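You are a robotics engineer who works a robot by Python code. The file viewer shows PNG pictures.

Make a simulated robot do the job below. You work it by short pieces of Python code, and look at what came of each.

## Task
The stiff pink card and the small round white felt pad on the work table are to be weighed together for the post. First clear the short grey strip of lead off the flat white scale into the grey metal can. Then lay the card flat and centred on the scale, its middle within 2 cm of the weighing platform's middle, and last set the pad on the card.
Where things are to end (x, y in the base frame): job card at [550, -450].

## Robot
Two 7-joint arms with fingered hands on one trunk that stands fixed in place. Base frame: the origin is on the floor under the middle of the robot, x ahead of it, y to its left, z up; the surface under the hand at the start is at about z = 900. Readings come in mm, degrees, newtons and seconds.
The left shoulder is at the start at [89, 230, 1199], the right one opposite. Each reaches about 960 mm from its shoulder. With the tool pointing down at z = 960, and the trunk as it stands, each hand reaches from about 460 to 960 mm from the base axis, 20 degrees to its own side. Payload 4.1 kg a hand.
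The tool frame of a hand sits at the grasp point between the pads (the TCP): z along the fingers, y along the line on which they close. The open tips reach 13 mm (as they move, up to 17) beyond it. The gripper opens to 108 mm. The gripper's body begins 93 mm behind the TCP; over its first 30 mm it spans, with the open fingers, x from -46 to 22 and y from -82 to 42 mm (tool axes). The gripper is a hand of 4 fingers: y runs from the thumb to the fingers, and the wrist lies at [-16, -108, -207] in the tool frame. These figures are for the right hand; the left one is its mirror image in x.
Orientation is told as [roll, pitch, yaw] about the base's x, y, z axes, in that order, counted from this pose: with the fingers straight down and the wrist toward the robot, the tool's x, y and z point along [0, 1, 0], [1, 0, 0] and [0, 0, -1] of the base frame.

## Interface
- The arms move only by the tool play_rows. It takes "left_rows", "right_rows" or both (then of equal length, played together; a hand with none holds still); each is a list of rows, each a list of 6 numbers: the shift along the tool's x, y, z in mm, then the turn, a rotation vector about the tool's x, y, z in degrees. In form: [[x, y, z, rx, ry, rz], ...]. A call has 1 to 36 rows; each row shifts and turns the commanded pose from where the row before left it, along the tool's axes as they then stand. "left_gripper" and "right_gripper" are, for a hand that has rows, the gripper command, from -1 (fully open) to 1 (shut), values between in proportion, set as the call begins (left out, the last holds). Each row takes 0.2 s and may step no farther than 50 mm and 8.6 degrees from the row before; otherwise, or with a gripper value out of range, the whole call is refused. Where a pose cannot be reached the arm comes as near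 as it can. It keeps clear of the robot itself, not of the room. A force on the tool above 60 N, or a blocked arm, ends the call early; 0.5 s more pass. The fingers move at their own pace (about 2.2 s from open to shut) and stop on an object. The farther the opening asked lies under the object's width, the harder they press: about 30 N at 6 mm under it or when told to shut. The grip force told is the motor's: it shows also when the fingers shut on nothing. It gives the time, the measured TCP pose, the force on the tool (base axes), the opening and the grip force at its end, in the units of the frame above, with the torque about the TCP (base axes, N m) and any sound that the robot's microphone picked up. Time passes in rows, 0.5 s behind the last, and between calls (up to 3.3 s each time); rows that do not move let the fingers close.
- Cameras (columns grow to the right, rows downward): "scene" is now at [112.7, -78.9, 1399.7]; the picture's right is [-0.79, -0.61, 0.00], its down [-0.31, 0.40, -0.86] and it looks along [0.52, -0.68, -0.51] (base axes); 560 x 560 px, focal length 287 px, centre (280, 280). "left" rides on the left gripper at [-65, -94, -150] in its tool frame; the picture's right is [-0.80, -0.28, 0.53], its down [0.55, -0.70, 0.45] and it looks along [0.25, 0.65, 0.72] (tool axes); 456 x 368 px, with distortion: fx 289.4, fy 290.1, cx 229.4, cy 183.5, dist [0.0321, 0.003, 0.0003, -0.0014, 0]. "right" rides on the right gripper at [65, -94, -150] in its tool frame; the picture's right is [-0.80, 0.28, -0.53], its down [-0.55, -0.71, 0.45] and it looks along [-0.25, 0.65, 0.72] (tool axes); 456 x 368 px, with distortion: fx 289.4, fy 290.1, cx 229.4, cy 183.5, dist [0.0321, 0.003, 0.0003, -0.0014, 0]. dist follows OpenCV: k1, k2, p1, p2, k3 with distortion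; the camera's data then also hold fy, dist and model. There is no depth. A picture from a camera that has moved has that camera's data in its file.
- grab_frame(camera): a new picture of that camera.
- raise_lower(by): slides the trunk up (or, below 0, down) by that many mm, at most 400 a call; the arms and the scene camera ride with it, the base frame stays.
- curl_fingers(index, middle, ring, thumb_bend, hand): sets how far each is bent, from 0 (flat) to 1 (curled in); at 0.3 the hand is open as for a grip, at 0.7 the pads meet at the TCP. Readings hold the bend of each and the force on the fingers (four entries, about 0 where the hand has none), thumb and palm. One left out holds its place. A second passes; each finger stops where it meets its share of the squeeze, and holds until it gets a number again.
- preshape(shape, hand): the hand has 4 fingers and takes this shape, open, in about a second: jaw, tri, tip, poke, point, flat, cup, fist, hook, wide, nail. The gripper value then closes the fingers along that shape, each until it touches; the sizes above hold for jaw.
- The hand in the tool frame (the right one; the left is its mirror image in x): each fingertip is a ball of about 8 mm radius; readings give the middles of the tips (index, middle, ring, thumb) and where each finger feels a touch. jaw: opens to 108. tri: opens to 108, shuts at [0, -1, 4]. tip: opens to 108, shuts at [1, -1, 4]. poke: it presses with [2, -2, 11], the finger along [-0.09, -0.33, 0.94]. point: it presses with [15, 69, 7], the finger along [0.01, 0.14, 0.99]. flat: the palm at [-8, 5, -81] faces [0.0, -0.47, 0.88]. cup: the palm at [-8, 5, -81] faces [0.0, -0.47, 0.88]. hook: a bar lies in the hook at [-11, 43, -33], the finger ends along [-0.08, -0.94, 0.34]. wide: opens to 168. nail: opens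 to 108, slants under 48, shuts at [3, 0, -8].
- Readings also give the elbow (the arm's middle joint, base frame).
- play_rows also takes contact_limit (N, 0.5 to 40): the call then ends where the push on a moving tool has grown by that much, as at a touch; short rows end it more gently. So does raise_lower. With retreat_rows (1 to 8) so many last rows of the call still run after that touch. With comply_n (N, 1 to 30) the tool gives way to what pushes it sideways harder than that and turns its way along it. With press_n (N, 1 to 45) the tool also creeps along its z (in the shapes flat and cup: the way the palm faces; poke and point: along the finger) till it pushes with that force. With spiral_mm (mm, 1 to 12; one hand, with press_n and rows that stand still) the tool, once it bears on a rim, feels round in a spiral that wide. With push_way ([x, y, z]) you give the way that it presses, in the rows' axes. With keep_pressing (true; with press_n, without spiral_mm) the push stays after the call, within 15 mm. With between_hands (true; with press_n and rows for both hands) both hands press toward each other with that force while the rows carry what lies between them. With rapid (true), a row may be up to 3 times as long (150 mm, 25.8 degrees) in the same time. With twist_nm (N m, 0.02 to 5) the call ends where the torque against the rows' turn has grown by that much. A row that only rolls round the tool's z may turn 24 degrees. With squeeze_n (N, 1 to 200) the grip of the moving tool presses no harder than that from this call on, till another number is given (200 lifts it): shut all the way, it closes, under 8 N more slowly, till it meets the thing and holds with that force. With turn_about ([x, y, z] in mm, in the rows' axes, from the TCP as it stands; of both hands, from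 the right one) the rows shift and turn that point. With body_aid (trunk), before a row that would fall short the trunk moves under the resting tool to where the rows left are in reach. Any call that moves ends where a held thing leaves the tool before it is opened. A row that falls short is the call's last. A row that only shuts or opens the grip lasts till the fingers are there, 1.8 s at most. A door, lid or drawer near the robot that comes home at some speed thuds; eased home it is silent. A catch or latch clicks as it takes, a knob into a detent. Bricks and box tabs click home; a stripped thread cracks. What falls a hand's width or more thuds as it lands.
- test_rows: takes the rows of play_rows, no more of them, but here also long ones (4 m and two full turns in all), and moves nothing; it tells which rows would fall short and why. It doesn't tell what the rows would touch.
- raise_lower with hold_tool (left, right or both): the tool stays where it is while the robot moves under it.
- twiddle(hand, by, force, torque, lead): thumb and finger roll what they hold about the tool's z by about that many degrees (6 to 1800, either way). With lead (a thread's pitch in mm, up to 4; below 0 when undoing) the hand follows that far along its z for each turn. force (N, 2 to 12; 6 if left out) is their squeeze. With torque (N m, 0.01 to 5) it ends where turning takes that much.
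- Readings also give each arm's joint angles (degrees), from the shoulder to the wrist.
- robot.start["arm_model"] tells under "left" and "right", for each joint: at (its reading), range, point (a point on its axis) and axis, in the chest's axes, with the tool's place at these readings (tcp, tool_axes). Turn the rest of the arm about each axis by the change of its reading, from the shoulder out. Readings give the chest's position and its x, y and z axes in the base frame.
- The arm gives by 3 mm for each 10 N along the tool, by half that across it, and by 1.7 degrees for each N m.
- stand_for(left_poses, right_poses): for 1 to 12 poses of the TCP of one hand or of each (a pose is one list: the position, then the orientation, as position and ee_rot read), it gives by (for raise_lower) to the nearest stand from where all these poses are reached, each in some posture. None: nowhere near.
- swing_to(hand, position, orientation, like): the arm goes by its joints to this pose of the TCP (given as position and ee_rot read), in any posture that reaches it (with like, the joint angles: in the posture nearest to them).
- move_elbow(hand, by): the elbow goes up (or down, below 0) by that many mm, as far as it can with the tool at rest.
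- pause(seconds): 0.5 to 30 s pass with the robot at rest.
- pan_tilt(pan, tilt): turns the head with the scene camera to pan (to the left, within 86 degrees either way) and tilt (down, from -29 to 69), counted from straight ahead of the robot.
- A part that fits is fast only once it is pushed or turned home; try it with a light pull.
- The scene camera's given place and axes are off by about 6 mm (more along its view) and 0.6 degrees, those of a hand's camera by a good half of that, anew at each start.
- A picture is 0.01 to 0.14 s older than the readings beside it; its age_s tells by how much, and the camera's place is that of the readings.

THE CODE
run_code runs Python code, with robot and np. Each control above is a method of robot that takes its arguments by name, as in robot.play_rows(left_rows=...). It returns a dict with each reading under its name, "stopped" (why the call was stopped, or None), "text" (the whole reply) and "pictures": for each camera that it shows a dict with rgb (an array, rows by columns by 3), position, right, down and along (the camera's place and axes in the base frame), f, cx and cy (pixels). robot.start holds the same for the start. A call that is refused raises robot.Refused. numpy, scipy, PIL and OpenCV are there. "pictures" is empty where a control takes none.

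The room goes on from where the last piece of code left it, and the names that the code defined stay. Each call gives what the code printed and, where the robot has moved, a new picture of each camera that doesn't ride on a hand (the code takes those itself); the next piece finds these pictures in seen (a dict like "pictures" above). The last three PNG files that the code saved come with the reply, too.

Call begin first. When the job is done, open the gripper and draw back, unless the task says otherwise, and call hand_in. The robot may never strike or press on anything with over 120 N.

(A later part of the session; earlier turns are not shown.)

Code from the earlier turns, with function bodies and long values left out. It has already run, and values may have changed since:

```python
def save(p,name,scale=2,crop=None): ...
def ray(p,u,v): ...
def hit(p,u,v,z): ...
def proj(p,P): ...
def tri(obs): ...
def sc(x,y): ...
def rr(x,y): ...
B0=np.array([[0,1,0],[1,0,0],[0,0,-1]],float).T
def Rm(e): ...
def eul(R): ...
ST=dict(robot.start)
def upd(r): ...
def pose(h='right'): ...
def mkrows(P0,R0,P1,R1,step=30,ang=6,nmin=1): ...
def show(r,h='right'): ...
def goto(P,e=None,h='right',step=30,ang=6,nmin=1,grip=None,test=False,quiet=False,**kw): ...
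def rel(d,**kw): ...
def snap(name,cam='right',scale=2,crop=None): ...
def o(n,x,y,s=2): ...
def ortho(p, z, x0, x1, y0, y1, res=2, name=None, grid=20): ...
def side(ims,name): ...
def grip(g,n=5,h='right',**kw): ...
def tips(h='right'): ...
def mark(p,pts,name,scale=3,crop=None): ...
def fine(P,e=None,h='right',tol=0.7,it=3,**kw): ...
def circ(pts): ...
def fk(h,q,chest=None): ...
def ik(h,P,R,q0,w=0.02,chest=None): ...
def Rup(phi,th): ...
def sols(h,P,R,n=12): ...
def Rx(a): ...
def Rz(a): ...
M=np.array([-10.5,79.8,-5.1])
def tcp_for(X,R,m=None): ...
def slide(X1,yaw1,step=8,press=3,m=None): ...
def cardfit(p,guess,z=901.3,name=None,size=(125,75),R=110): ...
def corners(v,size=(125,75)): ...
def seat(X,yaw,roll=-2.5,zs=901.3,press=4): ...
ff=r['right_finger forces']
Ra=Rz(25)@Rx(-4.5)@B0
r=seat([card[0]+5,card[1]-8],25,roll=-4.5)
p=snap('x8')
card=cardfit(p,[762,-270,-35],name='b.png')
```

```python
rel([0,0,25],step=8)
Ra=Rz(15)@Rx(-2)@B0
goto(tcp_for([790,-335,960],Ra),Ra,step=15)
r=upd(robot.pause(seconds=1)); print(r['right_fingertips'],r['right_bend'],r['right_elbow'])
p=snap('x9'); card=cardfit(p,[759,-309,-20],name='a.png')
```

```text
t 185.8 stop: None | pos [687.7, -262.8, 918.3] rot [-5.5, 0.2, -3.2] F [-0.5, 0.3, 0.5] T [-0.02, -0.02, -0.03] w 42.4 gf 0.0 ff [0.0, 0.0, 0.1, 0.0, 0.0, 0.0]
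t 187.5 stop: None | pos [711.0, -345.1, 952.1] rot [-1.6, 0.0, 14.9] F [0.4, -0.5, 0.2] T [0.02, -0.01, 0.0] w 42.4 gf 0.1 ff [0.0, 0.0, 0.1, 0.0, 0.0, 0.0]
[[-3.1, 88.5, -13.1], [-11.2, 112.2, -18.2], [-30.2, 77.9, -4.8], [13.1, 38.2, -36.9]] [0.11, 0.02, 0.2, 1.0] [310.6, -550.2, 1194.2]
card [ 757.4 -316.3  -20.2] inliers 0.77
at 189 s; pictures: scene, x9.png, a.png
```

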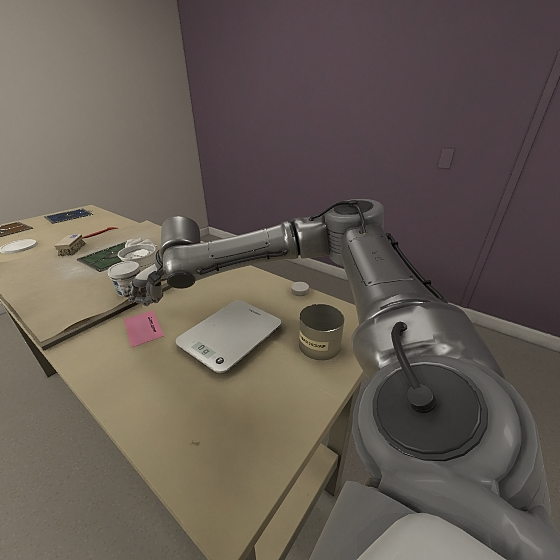

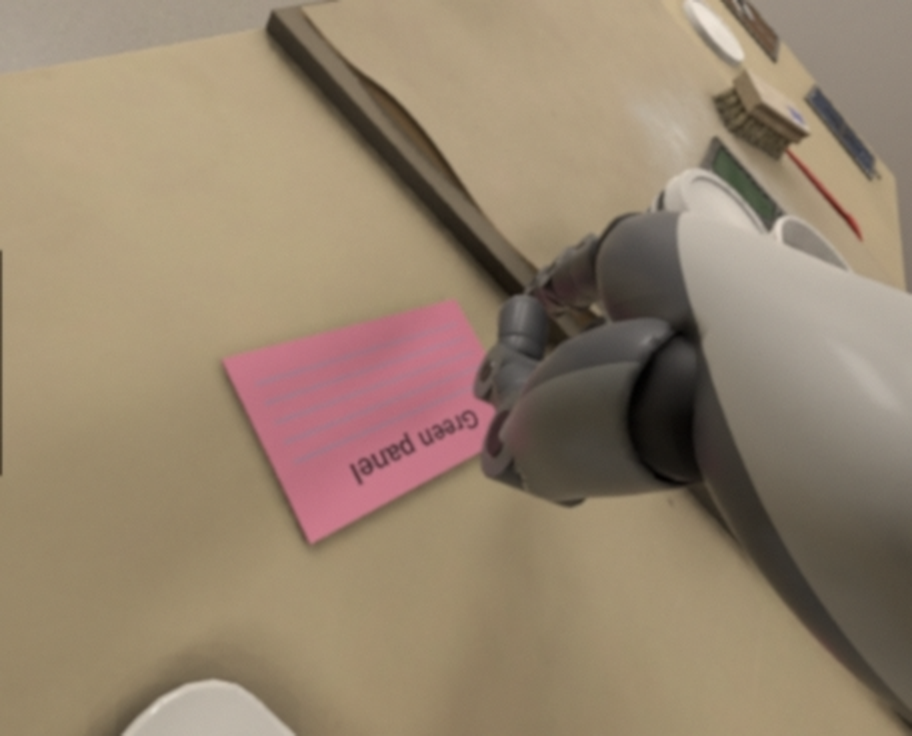

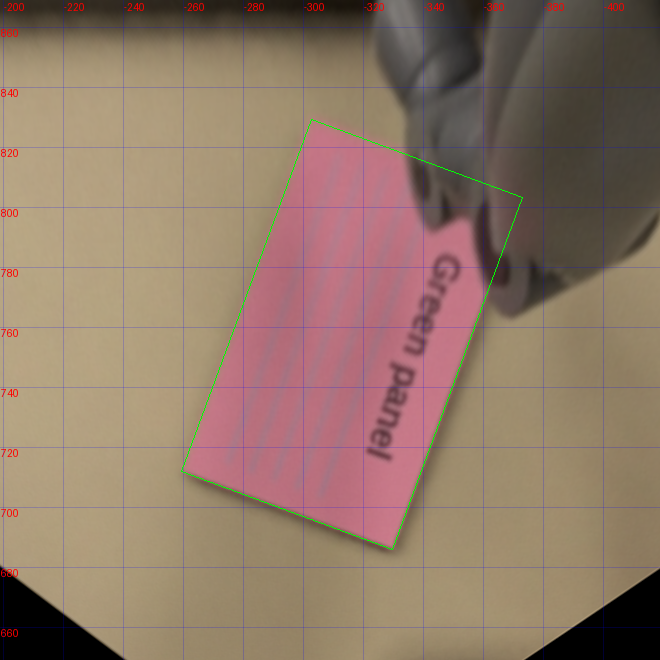

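```python
r=upd(robot.curl_fingers(hand='right',index=0.25)); r=upd(robot.curl_fingers(hand='right',index=0.17,middle=0.02,ring=0.2)); r=upd(robot.pause(seconds=1.5)); print(r['right_fingertips'],r['right_bend'])
r=seat([card[0]+5,card[1]-8],20,roll=-1.5,press=2.5)
slide([758,-254],-8,press=2.2,step=8)
p=snap('x10'); card=cardfit(p,[755,-250,-35],name='b.png'); print(ST['right_fingertips'],tips()[[0,2]])
```

```text
[[11.8, 82.1, -7.2], [-11.2, 112.2, -18.2], [-30.2, 77.9, -4.8], [13.1, 39.3, -37.3]] [0.17, 0.02, 0.2, 1.0]
t 196.8 stop: None | pos [683.6, -341.9, 901.2] rot [-1.3, 0.2, 20.0] F [0.0, 1.1, 1.9] T [0.0, -0.15, 0.02] w 39.5 gf 1.2 ff [0.0, 0.1, 1.7, 0.0, 0.0, 0.1]
  > right_touch: [-, -, [-30.2, 78.8, -0.3], -]
[[9.4, 86.4, -8.5], [-11.2, 112.2, -18.2], [-30.3, 78.4, -5.2], [13.1, 39.3, -37.3]]
[[ 761.54 -303.33  909.18]
 [ 767.61 -343.43  906.81]]
t 200.1 stop: None | pos [680.2, -231.7, 903.4] rot [-1.6, -0.2, -7.7] F [0.6, -1.4, 3.0] T [-0.15, -0.24, 0.0] w 38.1 gf 1.6 ff [0.5, 0.0, 2.9, 0.1, 0.0, 0.0]
  > right_touch: [[11.2, 82.3, 0.0], -, [-29.0, 79.4, 0.7], -]
contact mid [ 757.87 -252.65  909.07] elbow [363.4, -503.9, 1127.5]
card [ 756.4 -258.7  -27.3] inliers 0.37
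[[10.5, 82.8, -7.2], [-11.2, 112.2, -18.2], [-30.0, 79.5, -4.6], [13.1, 39.3, -37.3]] [[ 763.66 -232.19  910.59]
 [ 754.96 -271.94  909.11]]
at 200 s; pictures: scene, x10.png, b.png
```

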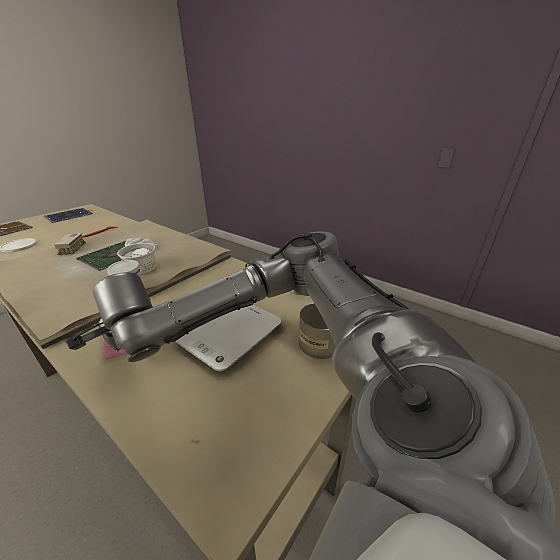

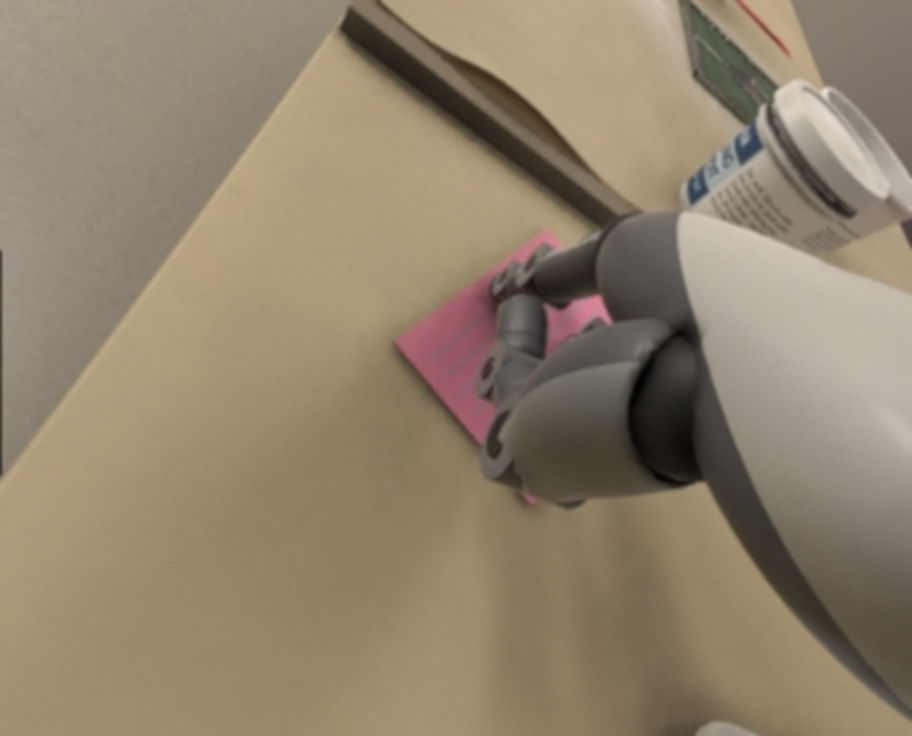

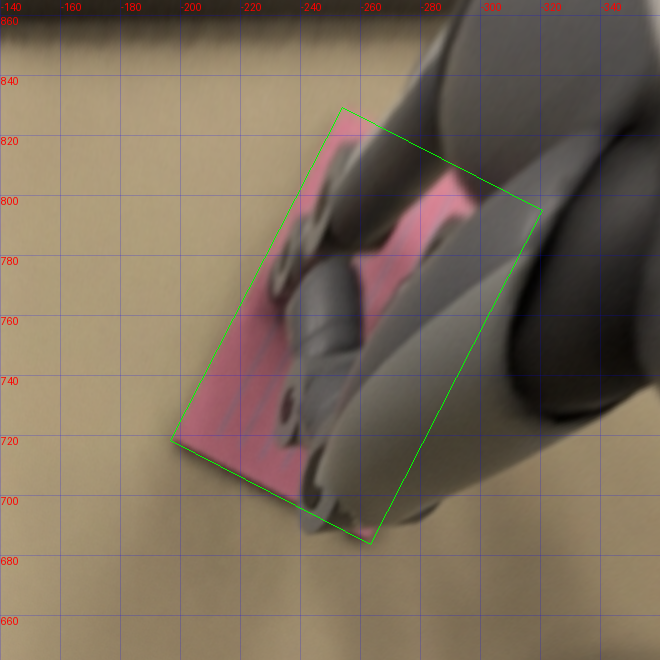

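```python
rel([0,0,15],step=8)
r=seat([card[0]+6,card[1]-6],8,roll=-3,press=2.5)
slide([725,-212],-26,press=2.2,step=8)
print(ST['right_fingertips'],tips()[[0,2]])
rel([0,0,20],step=8)
Ra=Rz(-10)@Rx(-2)@B0
goto(tcp_for([765,-245,965],Ra),Ra,step=15)
p=snap('x11'); card=cardfit(p,[722,-212,-40],name='b.png'); ortho(p,900.3,600,880,-300,-80,3,'c.png',20)
```

```text
t 201.0 stop: None | pos [680.0, -232.8, 915.2] rot [-1.6, 0.5, -7.7] F [-0.2, 0.2, 0.9] T [-0.02, -0.01, 0.01] w 37.8 gf 0.1 ff [0.0, 0.1, 0.1, 0.0, 0.1, 0.0]
t 205.8 stop: None | pos [682.2, -265.2, 903.8] rot [-2.8, -0.3, 7.8] F [-0.4, -0.3, 3.5] T [0.08, -0.33, -0.01] w 36.2 gf 2.2 ff [4.2, 0.0, 0.0, 0.0, 0.0, 0.0]
  > right_touch: [[11.1, 78.9, 0.9], -, -, -]
[[10.5, 79.6, -4.6], [-11.2, 112.2, -18.2], [-29.2, 78.1, -4.8], [13.1, 39.3, -37.3]]
[[ 759.59 -243.79  908.3 ]
 [ 763.47 -283.27  910.43]]
t 209.7 stop: None | pos [658.0, -166.8, 901.7] rot [-3.1, -0.3, -25.4] F [0.6, 0.1, 2.4] T [-0.07, -0.14, 0.03] w 38.0 gf 0.7 ff [1.3, 0.0, 1.0, 0.0, 0.0, 0.0]
  > right_touch: [[12.0, 82.9, -1.4], -, [-29.7, 77.6, 2.3], -]
contact mid [ 725.68 -210.24  907.78] elbow [408.1, -431.6, 1100.9]
[[11.4, 82.8, -7.0], [-11.2, 112.2, -18.2], [-31.3, 77.0, -4.5], [13.1, 39.3, -37.3]] [[ 737.81 -191.68  908.51]
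 [ 714.22 -227.83  908.29]]
t 211.6 stop: None | pos [656.9, -169.6, 920.3] rot [-3.1, -0.1, -25.9] F [0.7, -0.2, -0.2] T [0.0, 0.03, 0.01] w 37.5 gf 0.1 ff [0.1, 0.0, 0.0, 0.0, 0.0, 0.1]
t 213.0 stop: None | pos [685.8, -220.2, 960.1] rot [-2.0, 0.2, -9.6] F [0.9, -1.1, 0.5] T [0.04, 0.01, 0.03] w 37.5 gf 0.1 ff [0.0, 0.0, 0.0, 0.1, 0.1, 0.1]
card [ 728.3 -221.2  -29.5] inliers 0.81
at 213 s; pictures: scene, x11.png, b.png, c.png
```

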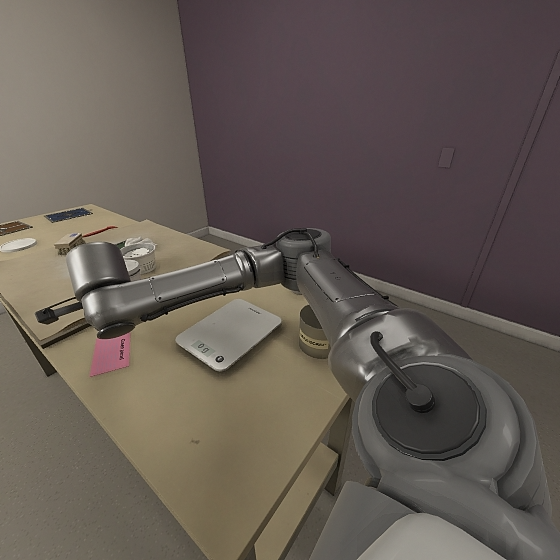

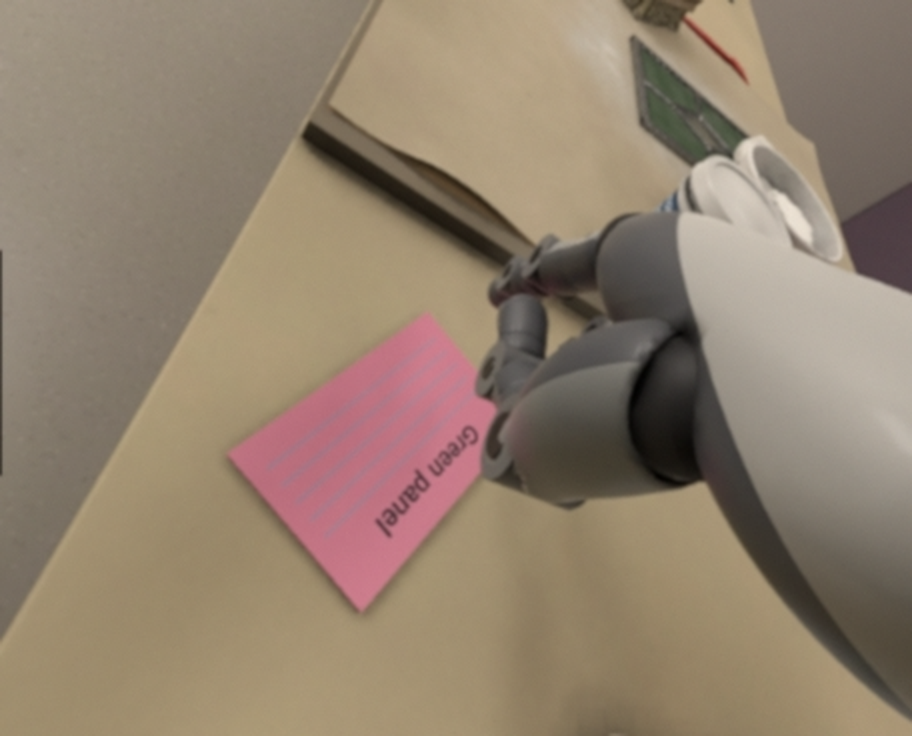

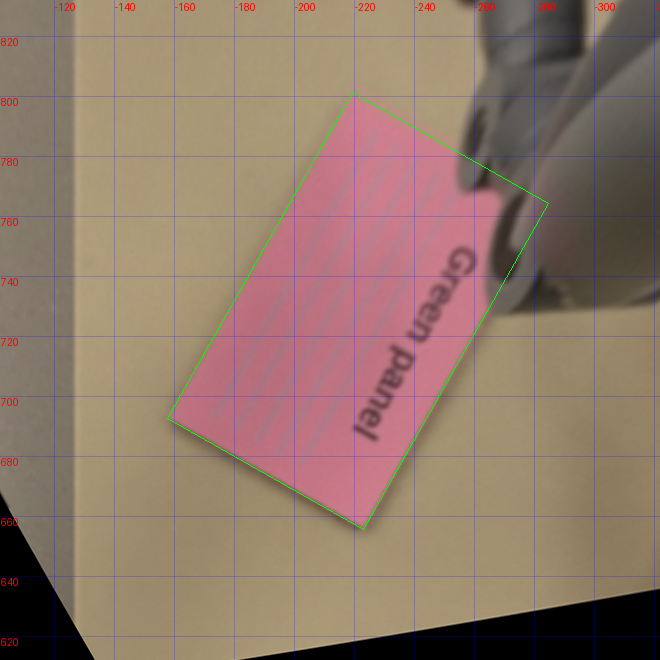

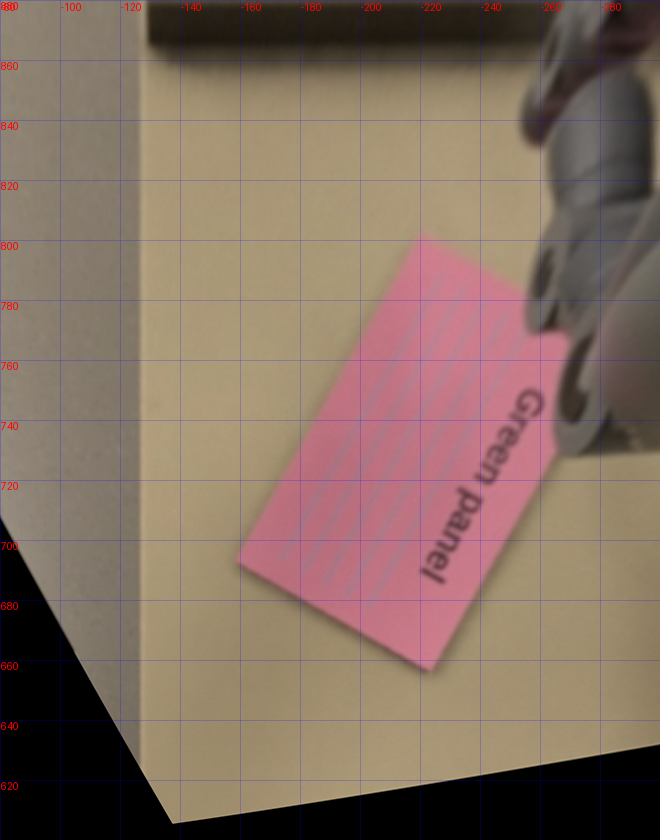

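```python
r=upd(robot.preshape(shape='tri',hand='right')); r=grip(-0.25,n=4)
Rb=Rm([0,0,card[2]])
t=robot.test_rows(right_rows=mkrows(*pose(),[card[0],card[1],925],Rb)+mkrows(np.array([card[0],card[1],925]),Rb,[715,-200,912],Rm([0,0,-60]))); print(t['text'])
goto([card[0],card[1],930],Rb,step=15)
goto([card[0],card[1],910],Rb,step=3,contact_limit=1.5)
r=upd(robot.play_rows(right_rows=[[0]*6]*6,press_n=3)); show(r); print(r['right_fingertips'],r['right_elbow']); print(tips())
p=snap('x12')
```

```text
t 216.2 stop: None | pos [686.0, -220.1, 960.1] rot [-2.1, 0.1, -9.9] F [0.6, 0.0, -0.1] T [-0.02, 0.02, -0.02] w 69.0 gf 0.2 ff [0.1, 0.1, 0.0, 0.1, 0.1, 0.1]
[[9.4, 40.7, 5.0], [-8.7, 41.2, 3.5], [-27.8, -7.3, -59.2], [-3.7, -40.7, 3.3]] [0.45, 0.45, 0.95, 0.44]
every row is in reach
right fingertips at the last pose, as now bent (base frame): [[747.0, -230.0, 906.0], [731.0, -239.0, 907.0], [691.0, -207.0, 971.0], [694.0, -166.0, 909.0]]
t 217.5 stop: None | pos [731.3, -221.9, 929.2] rot [0.1, 0.1, -29.4] F [0.1, 0.4, 1.0] T [0.0, -0.01, 0.01] w 69.0 gf 0.1 ff [0.0, 0.0, 0.0, 0.0, 0.0, 0.0]
t 219.4 stop: stopped in row 7 (right hand): the force on the tool changed by as much as was asked; the commanded pose now lies on the row's line, as far along as the tool got | pos [729.9, -221.2, 915.5] rot [0.0, 0.1, -29.5] F [-0.6, -0.3, -0.2] T [0.0, 0.03, -0.01] w 69.6 gf 0.1 ff [0.1, 0.1, 0.0, 0.1, 0.0, 0.0]
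t 220.8 stop: None | pos [730.0, -221.3, 915.4] rot [-0.1, -0.2, -29.5] F [-0.6, -0.1, 4.5] T [-0.12, -0.15, 0.01] w 65.0 gf 0.1 ff [0.0, 3.9, 0.0, 0.0, 0.0, 0.0]
  > right_touch: [-, [-13.2, 41.2, 12.5], -, -]
[[11.2, 41.5, 4.5], [-8.7, 41.2, 3.5], [-27.8, -7.3, -59.2], [-3.7, -42.1, 2.3]] [403.8, -446.6, 1106.1]
[[ 771.64 -232.    911.03]
 [ 761.58 -249.17  912.06]
 [ 709.83 -241.71  974.62]
 [ 691.54 -203.8   912.96]]
at 221 s; pictures: scene, x12.png
```

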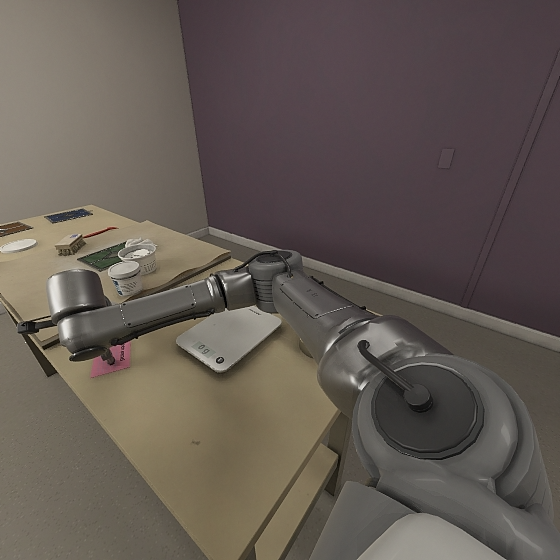

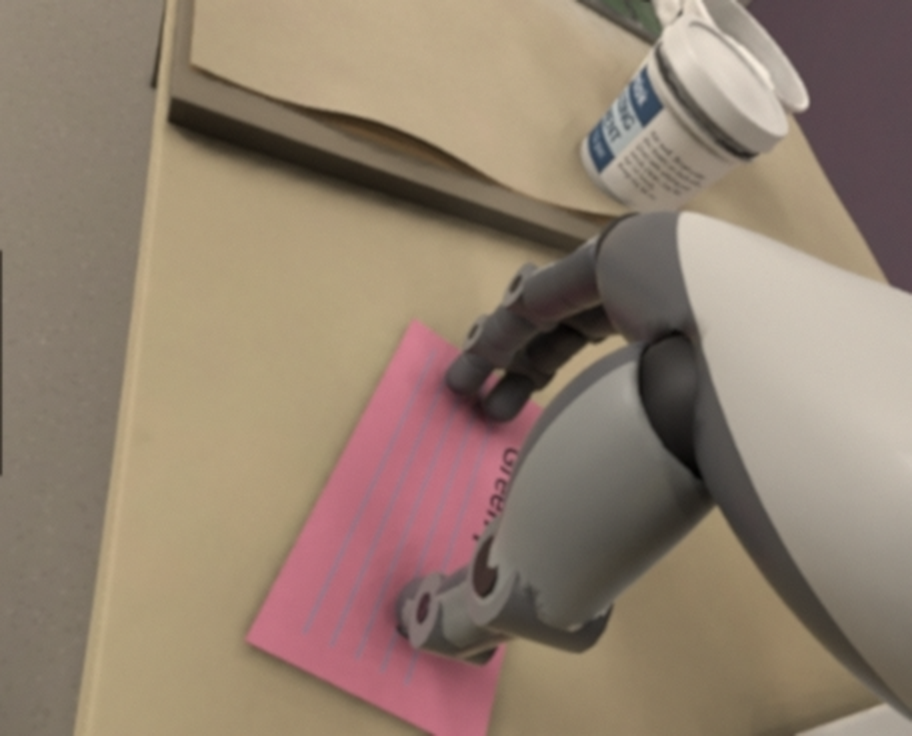

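```python
for i in range(5):
    r=upd(robot.play_rows(right_rows=[[0,0,0,-0.3,0,0]]*2+[[0]*6]*3,press_n=3)); show(r)
    ff=r['right_finger forces']
    if ff[4]>0.8: break
```

```text
t 222.0 stop: None | pos [729.8, -220.8, 915.0] rot [-0.2, -0.5, -29.6] F [0.5, 0.3, 2.1] T [-0.05, -0.09, 0.0] w 66.3 gf 0.1 ff [0.7, 1.8, 0.0, 0.0, 0.1, 0.1]
  > right_touch: [[14.0, 44.2, 13.3], [-12.0, 41.5, 12.8], -, -]
t 223.4 stop: None | pos [729.5, -220.8, 915.7] rot [0.1, -0.8, -29.7] F [0.9, -0.5, 3.6] T [0.07, 0.13, -0.01] w 69.1 gf 0.1 ff [0.0, 0.1, 0.0, 0.0, 3.8, 0.0]
  > right_touch: [-, -, -, [-0.7, -46.4, 12.8]]
at 223 s; pictures: scene
```

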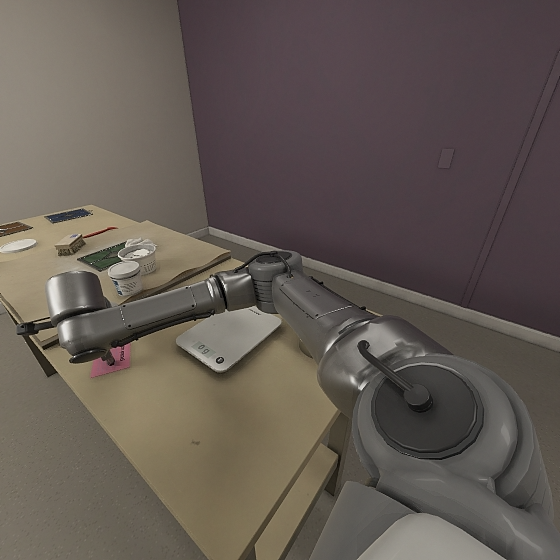

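```python
r=upd(robot.play_rows(right_rows=[[0,0,0,0.12,0,0]]*2+[[0]*6]*4,press_n=5)); show(r)
P,R=pose()
slide([P[0]-6,P[1]+8],-45,press=5,step=3,m=np.zeros(3))
p=snap('x13'); card=cardfit(p,[722,-213,-38],name='b.png')
```

```text
t 225.1 stop: None | pos [729.9, -220.9, 915.3] rot [0.1, -0.6, -29.7] F [1.2, -0.2, 7.8] T [0.04, 0.1, 0.04] w 68.4 gf 0.0 ff [0.1, 2.5, 0.0, 0.0, 4.4, 0.1]
  > right_touch: [-, [-13.0, 41.2, 13.5], -, [-1.2, -47.1, 12.5]]
t 227.2 stop: None | pos [723.0, -212.9, 913.7] rot [-0.1, -0.8, -44.8] F [-0.5, -1.0, 5.7] T [0.02, 0.09, 0.06] w 66.4 gf 0.0 ff [0.1, 1.7, 0.0, 0.1, 3.1, 0.0]
  > right_touch: [-, [-13.1, 42.3, 13.1], -, [-1.2, -46.5, 12.3]]
contact mid [ 723.  -212.9  913.7] elbow [420.0, -415.0, 1094.8]
card [ 727.8 -222.   -29.8] inliers 0.52
at 227 s; pictures: scene, x13.png, b.png
```

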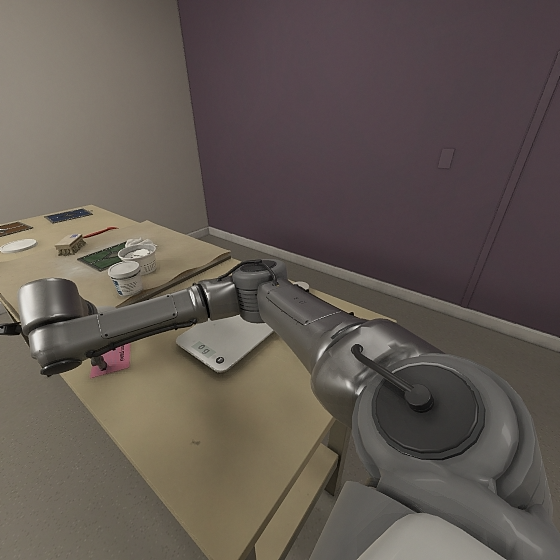

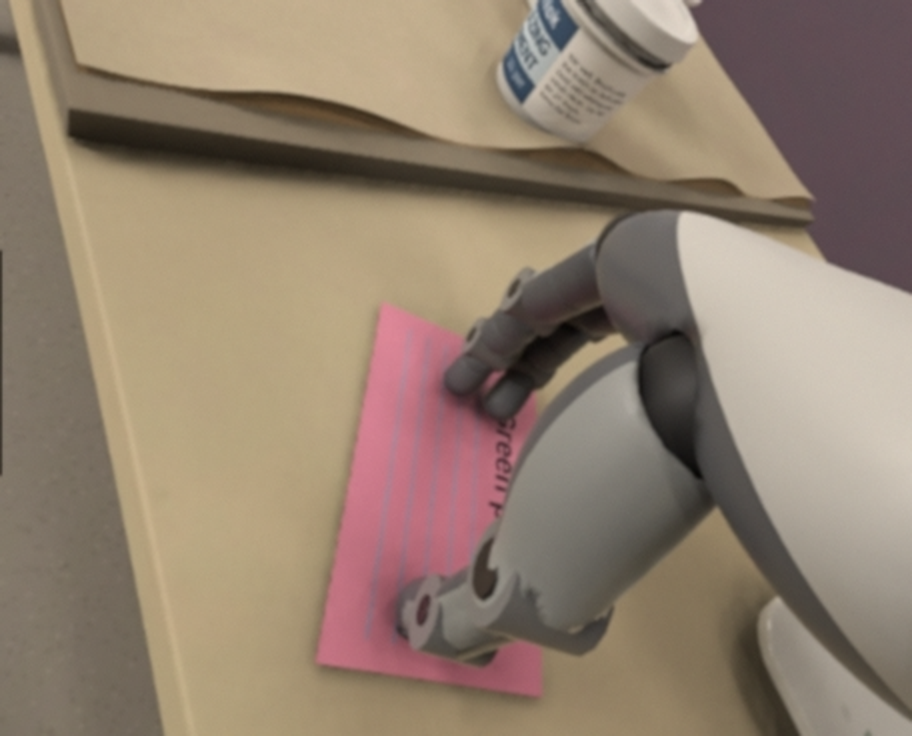

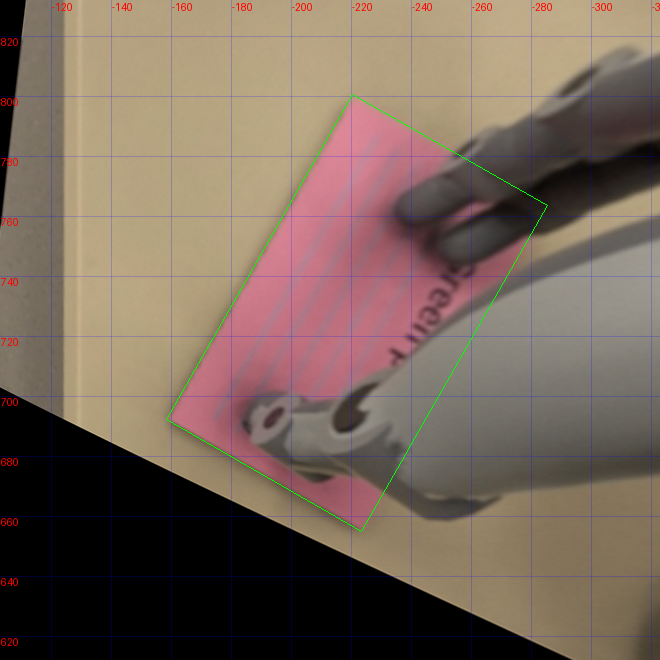

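```python
rel([0,0,15],step=8)
NT=np.array([-2.5,-46.5,12.5])
def cpt(v,a,b):
    t=np.radians(v[2]); return np.array([v[0]+a*np.cos(t)-b*np.sin(t),v[1]+a*np.sin(t)+b*np.cos(t)])
Rb=Rm([0,-6,-35])
X=cpt(card,-50,-49); print(X)
goto(tcp_for([X[0],X[1],915],Rb,NT),Rb,step=15)
goto(tcp_for([X[0],X[1],896],Rb,NT),Rb,step=3,contact_limit=1.2)
r=upd(robot.play_rows(right_rows=[[0]*6]*4,press_n=2)); show(r); P,R=pose(); print('nail',P+R@NT)
a=np.radians(card[2]-7); X1=X+45*np.array([-np.sin(a),np.cos(a)])
slide(X1,-40,press=2,step=4,m=NT)
p=snap('x14'); card=cardfit(p,[738,-205,-40],name='b.png')
```

```text
t 228.0 stop: None | pos [723.7, -212.6, 928.6] rot [0.0, -0.9, -44.8] F [-1.0, -0.6, 0.3] T [0.02, 0.01, 0.04] w 68.6 gf 0.2 ff [0.1, 0.1, 0.0, 0.0, 0.0, 0.0]
[ 660.02 -239.71]
t 229.2 stop: None | pos [697.1, -264.8, 932.0] rot [0.1, -5.9, -34.8] F [0.4, -0.3, 0.1] T [-0.01, 0.01, 0.02] w 68.6 gf 0.1 ff [0.0, 0.1, 0.1, 0.0, 0.1, 0.0]
t 231.2 stop: stopped in row 7 (right hand): the force on the tool changed by as much as was asked; the commanded pose now lies on the row's line, as far along as the tool got | pos [699.3, -262.0, 917.3] rot [-0.1, -5.9, -35.4] F [-1.1, -0.1, -0.2] T [0.04, -0.01, -0.04] w 68.4 gf 0.0 ff [0.0, 0.1, 0.1, 0.0, 0.0, 0.0]
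t 232.2 stop: None | pos [699.5, -262.1, 916.9] rot [-0.1, -5.6, -35.4] F [-0.7, 0.5, 1.6] T [0.03, 0.13, 0.04] w 68.4 gf 0.1 ff [0.1, 0.0, 0.0, 0.0, 2.4, 0.1]
  > right_touch: [-, -, -, [-1.5, -46.8, 11.9]]
nail [ 661.31 -238.05  899.93]
t 234.8 stop: None | pos [722.6, -230.0, 917.7] rot [-0.1, -6.1, -39.9] F [-0.5, -1.2, 1.7] T [0.09, 0.08, 0.03] w 68.8 gf 0.0 ff [0.0, 0.1, 0.0, 0.1, 2.5, 0.1]
  > right_touch: [-, -, -, [-2.2, -46.0, 11.8]]
contact mid [ 686.53 -203.13  900.33] elbow [406.3, -434.2, 1092.9]
card [ 746.9 -211.4  -47.2] inliers 0.82
at 235 s; pictures: scene, x14.png, b.png
```

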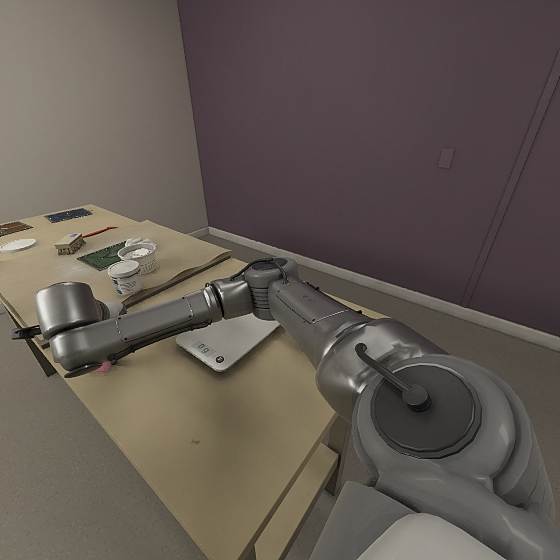

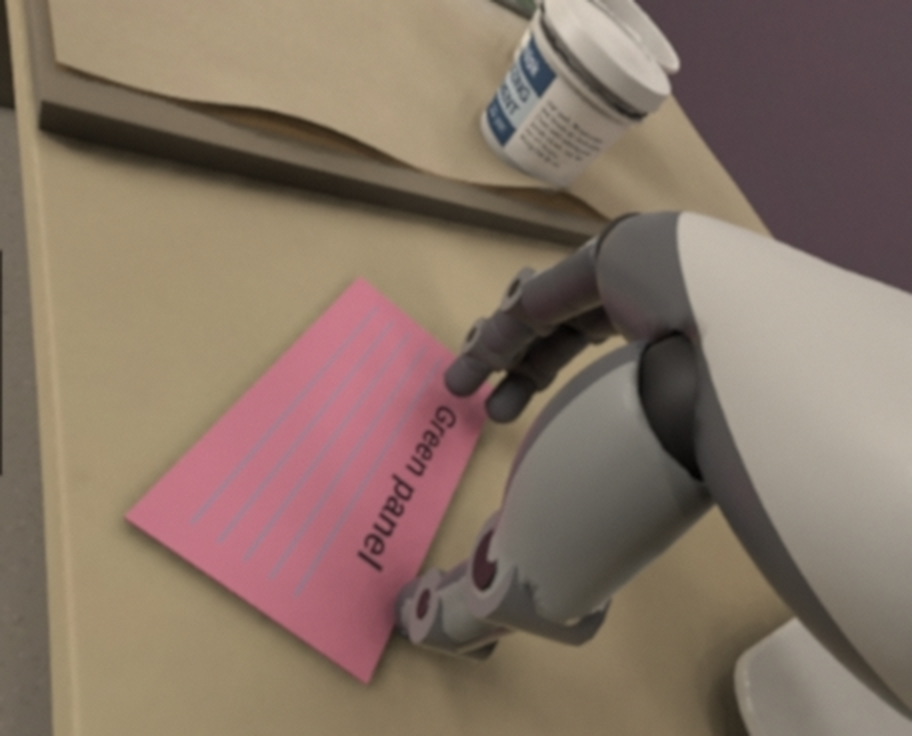

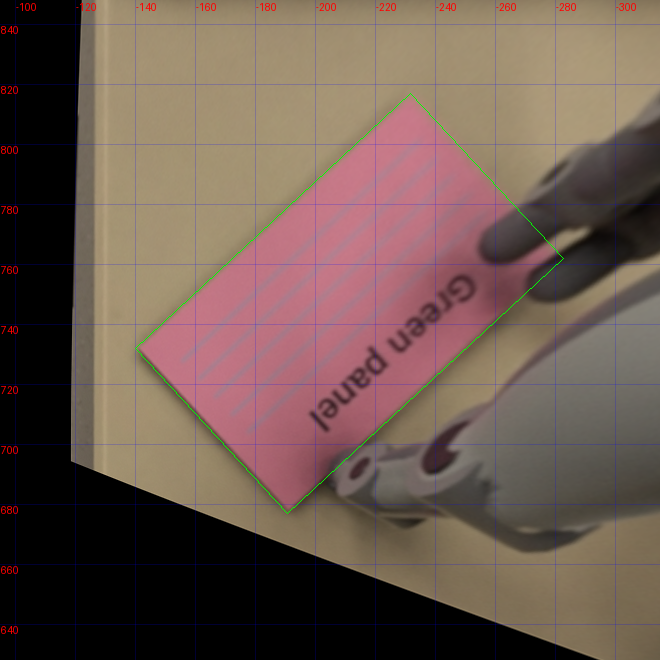

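```python
P,R=pose(); goto(P+[-4,-5,40],Rm([0,-3,-35]),step=10)
r=upd(robot.preshape(shape='jaw',hand='right'))
r=upd(robot.curl_fingers(hand='right',index=0.17,middle=0.02,ring=0.2,thumb_bend=1.0)); r=upd(robot.pause(seconds=3)); print(r['right_fingertips'],r['right_bend'])
X=cpt(card,30,-3); print(X)
Ra=Rz(-25)@Rx(-2)@B0
goto(tcp_for([X[0],X[1],950],Ra),Ra,step=15)
if r['right_fingertips'][3][2]<-30:
    r=seat(X,-25,roll=-2,press=2.3)
    P,R=pose(); Xn=P+R@M
    slide([Xn[0]-5,Xn[1]+52],-30,press=2.2,step=7)
    p=snap('x15'); card=cardfit(p,[742,-163,-48],name='b.png'); print(tips()[[0,2]])
```

```text
t 236.2 stop: None | pos [718.1, -235.8, 956.8] rot [-0.1, -2.8, -34.9] F [-0.5, -0.9, 0.0] T [-0.01, 0.02, 0.01] w 68.9 gf 0.0 ff [0.1, 0.0, 0.0, 0.1, 0.0, 0.1]
[[10.3, 77.9, -3.8], [-11.9, 112.1, -17.8], [-29.8, 79.3, -4.7], [12.3, 38.7, -36.3]] [0.18, 0.02, 0.2, 1.0]
[ 765.06 -235.4 ]
t 242.6 stop: None | pos [697.3, -191.8, 945.2] rot [-2.1, -0.4, -25.2] F [0.1, -1.3, 0.1] T [0.05, 0.04, 0.0] w 35.5 gf 0.0 ff [0.1, 0.0, 0.0, 0.0, 0.1, 0.0]
t 246.9 stop: None | pos [697.7, -191.9, 901.6] rot [-2.1, -0.2, -24.7] F [0.6, -0.8, 2.7] T [-0.18, -0.18, 0.0] w 37.5 gf 1.1 ff [1.4, 0.0, 1.7, 0.0, 0.0, 0.0]
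  > right_touch: [[10.8, 81.9, -0.2], -, [-29.2, 78.0, 1.5], -]
[[9.8, 82.5, -5.4], [-11.9, 112.1, -17.8], [-29.6, 77.9, -5.3], [12.4, 38.6, -36.9]]
[[ 776.81 -217.29  906.93]
 [ 756.17 -251.14  908.25]]
t 249.0 stop: None | pos [697.6, -133.7, 903.2] rot [-1.7, -0.1, -29.8] F [-0.5, 0.8, 1.9] T [-0.04, -0.18, 0.01] w 36.9 gf 1.4 ff [2.1, 0.0, 0.1, 0.1, 0.1, 0.0]
  > right_touch: [[11.7, 81.6, -0.5], -, -, -]
contact mid [ 761.7  -182.33  908.75] elbow [429.9, -387.9, 1077.4]
card [ 747.2 -157.9  -48.8] inliers 0.49
[[ 774.25 -163.23  908.77]
 [ 750.69 -198.93  909.74]]
at 249 s; pictures: scene, x15.png, b.png
```

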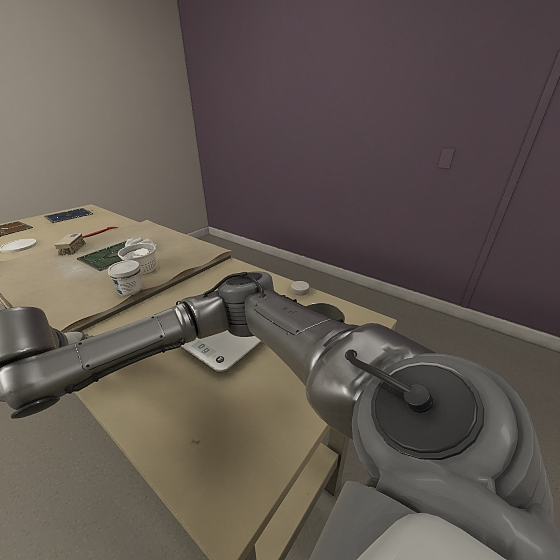

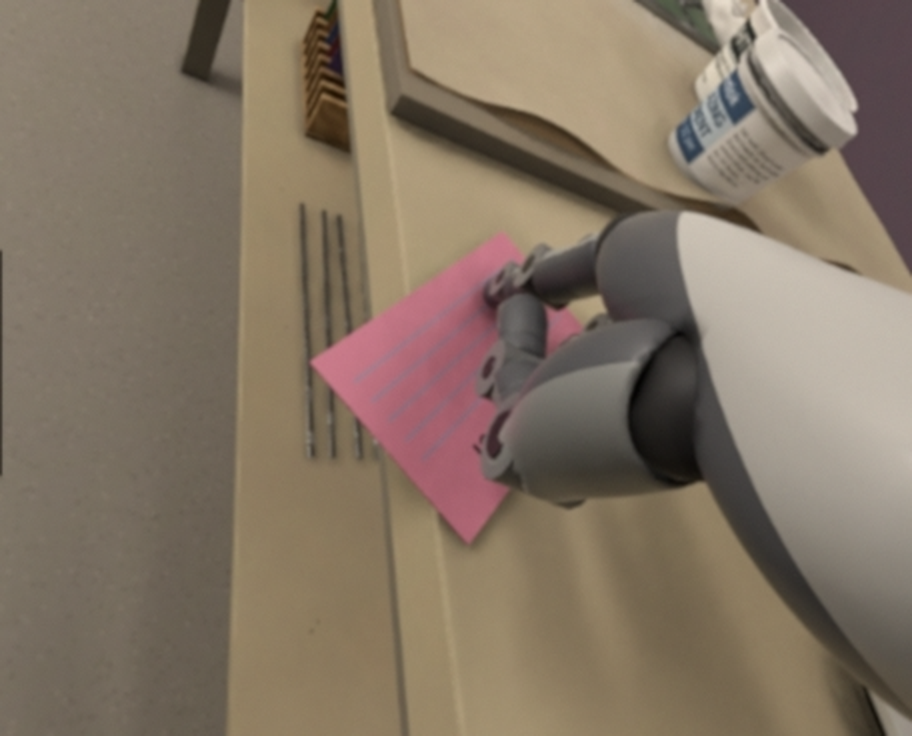

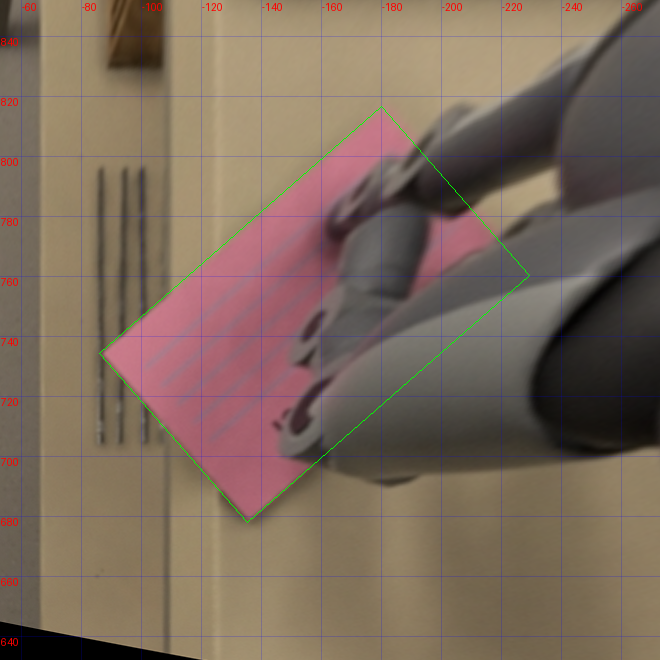

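```python
P,R=pose(); Xn=P+R@M
slide([Xn[0],Xn[1]+15],-30,press=2.2,step=4)
rel([0,0,20],step=5)
Ra=Rz(-20)@B0
goto(tcp_for([790,-175,970],Ra),Ra,step=15)
p=snap('x16'); card=cardfit(p,[747,-143,-49],name='b.png'); print(ST['right_elbow'],ST['right_joint angles'])
```

```text
t 250.3 stop: None | pos [696.8, -116.9, 901.0] rot [-1.8, -0.5, -30.2] F [-0.2, 0.0, 1.9] T [-0.12, -0.1, -0.04] w 38.5 gf 1.8 ff [0.0, 0.0, 2.1, 0.1, 0.0, 0.0]
  > right_touch: [-, -, [-30.4, 78.2, 1.2], -]
contact mid [ 760.53 -165.95  907.12] elbow [433.8, -371.2, 1072.5]
t 251.6 stop: None | pos [696.7, -119.9, 921.0] rot [-1.7, 0.1, -30.2] F [0.1, 0.2, -0.1] T [-0.02, 0.02, -0.01] w 37.3 gf 0.0 ff [0.1, 0.0, 0.0, 0.0, 0.0, 0.0]
t 252.8 stop: None | pos [717.8, -137.8, 964.1] rot [-0.3, 0.1, -19.9] F [-1.2, 0.1, 0.3] T [-0.01, 0.04, 0.02] w 37.3 gf 0.2 ff [0.0, 0.1, 0.1, 0.0, 0.0, 0.0]
card [ 747.7 -145.7  -50.6] inliers 0.86
[430.3, -402.9, 1108.7] [68.9, 42.4, -62.0, 104.0, 43.0, -96.0, 88.5]
at 253 s; pictures: scene, x16.png, b.png
```

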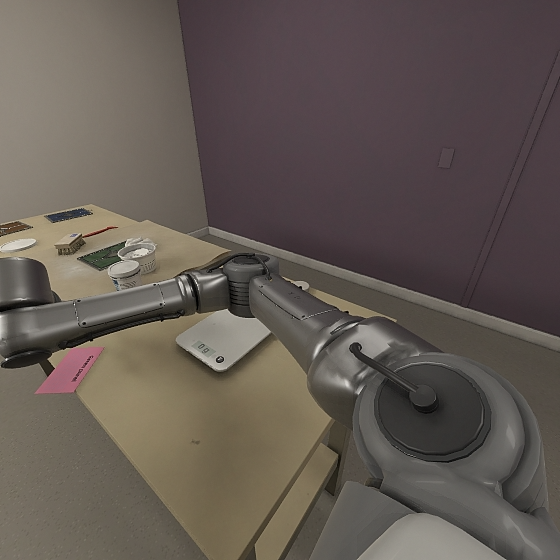

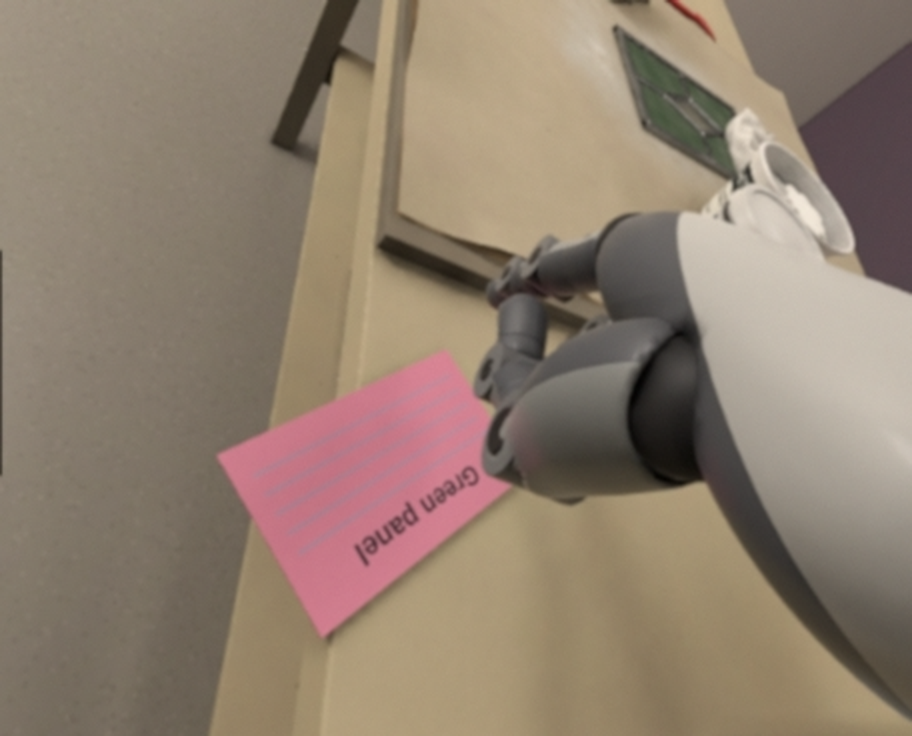

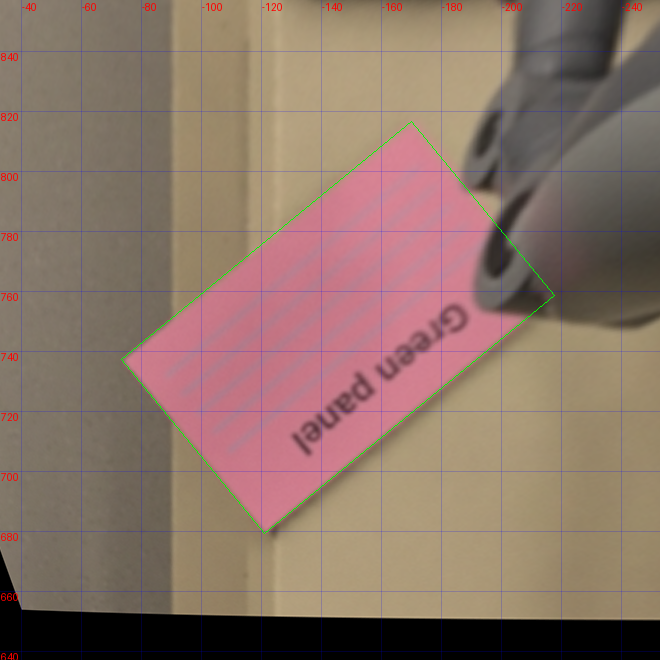

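```python
goto([690,-90,1090],Rm([0,0,-20]))
r=upd(robot.preshape(shape='tri',hand='right')); r=grip(0.45,n=4)
phi=card[2]; Rp=Rup(phi,0); zd=Rp[:,2]
G=np.r_[cpt(card,-47.5,8),901.2]-zd*4; print('grasp TCP',G)
PRE=G-zd*70
q=np.array([86,17,-106,75,51,-89,-48.])
for P_ in (G,PRE,PRE+[0,0,130]):
    q,e,m=ik('right',P_,Rp,q); print(P_,q.round(0),round(e,1),round(m),fk('right',q)[2][3].round(0),fk('right',q)[2][5].round(0))
print(eul(Rup(phi,10)),ST['right_joint angles'])
```

```text
t 254.3 stop: None | pos [689.3, -89.1, 1090.2] rot [0.0, -0.2, -20.1] F [0.0, -0.3, 1.2] T [0.01, 0.0, -0.03] w 37.3 gf 0.0 ff [0.0, 0.1, 0.0, 0.0, 0.0, 0.1]
t 257.5 stop: None | pos [689.7, -88.9, 1090.1] rot [0.1, -0.1, -20.1] F [0.3, 0.1, -0.6] T [0.03, 0.0, -0.01] w 28.0 gf 0.0 ff [0.0, 0.1, 0.0, 0.0, 0.1, 0.0]
[[8.8, 22.4, 5.2], [-8.3, 23.0, 3.9], [-27.1, -8.0, -60.1], [-1.7, -23.3, 3.3]] [0.59, 0.59, 0.95, 0.6]
grasp TCP [ 721.25 -100.85  901.2 ]
[ 721.25 -100.85  901.2 ] [  93.   17. -114.   84.   63.  -90.  -35.] 0.0 25 [ 476. -193. 1191.] [ 602.   69. 1009.]
[676.85 -46.73 901.2 ] [  99.   10. -117.   86.   70.  -91.  -28.] 0.0 24 [ 467. -140. 1211.] [ 558.  124. 1009.]
[ 676.85  -46.73 1031.2 ] [ 114.   15. -115.   94.   82.  -90.  -32.] 0.0 25 [ 445. -142. 1326.] [ 558.  124. 1139.]
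[ -0.    80.   129.36] [85.4, 43.3, -64.0, 107.3, 58.4, -102.5, 95.1]
at 258 s; pictures: scene
```

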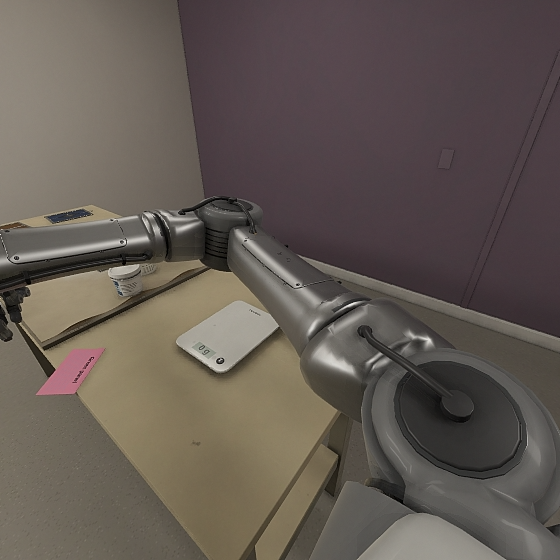

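```python
Rs=Rup(phi,15); Ps=PRE+[0,0,140]
q,e,m=ik('right',Ps,Rs,q); print(q.round(0),e,m)
r=upd(robot.swing_to(hand='right',position=[float(x) for x in Ps],orientation=[float(x) for x in eul(Rs)],like=[float(x) for x in q])); show(r); print(r['right_joint angles'],r['right_elbow'])
r=upd(robot.pan_tilt(pan=-20,tilt=38))
P,R=pose(); print(R.round(3),Rs.round(3))
print(robot.test_rows(right_rows=mkrows(P,R,PRE,Rp)+mkrows(PRE,Rp,G,Rp))['text'])
p=snap('y1')
```

```text
[ 114.   23. -107.   94.   88.  -85.  -39.] 0.008122576980016664 29.587864125511956
t 260.2 stop: None | pos [676.9, -47.7, 1040.4] rot [0.8, 75.1, 130.2] F [-0.7, 0.6, 0.2] T [-0.04, 0.0, -0.01] w 28.0 gf 0.0 ff [0.0, 0.1, 0.0, 0.0, 0.0, 0.1]
[112.0, 23.0, -104.8, 94.4, 86.9, -88.0, -39.3] [450.0, -195.7, 1331.8]
[[-0.77 -0.16  0.61]
 [-0.63  0.2  -0.75]
 [ 0.   -0.97 -0.26]] [[-0.77 -0.16  0.61]
 [-0.63  0.2  -0.75]
 [ 0.   -0.97 -0.26]]
every row is in reach
right fingertips at the last pose, as now bent (base frame): [[717.0, -109.0, 880.0], [731.0, -97.0, 879.0], [704.0, -36.0, 910.0], [724.0, -101.0, 925.0]]
at 262 s; pictures: scene, y1.png
```

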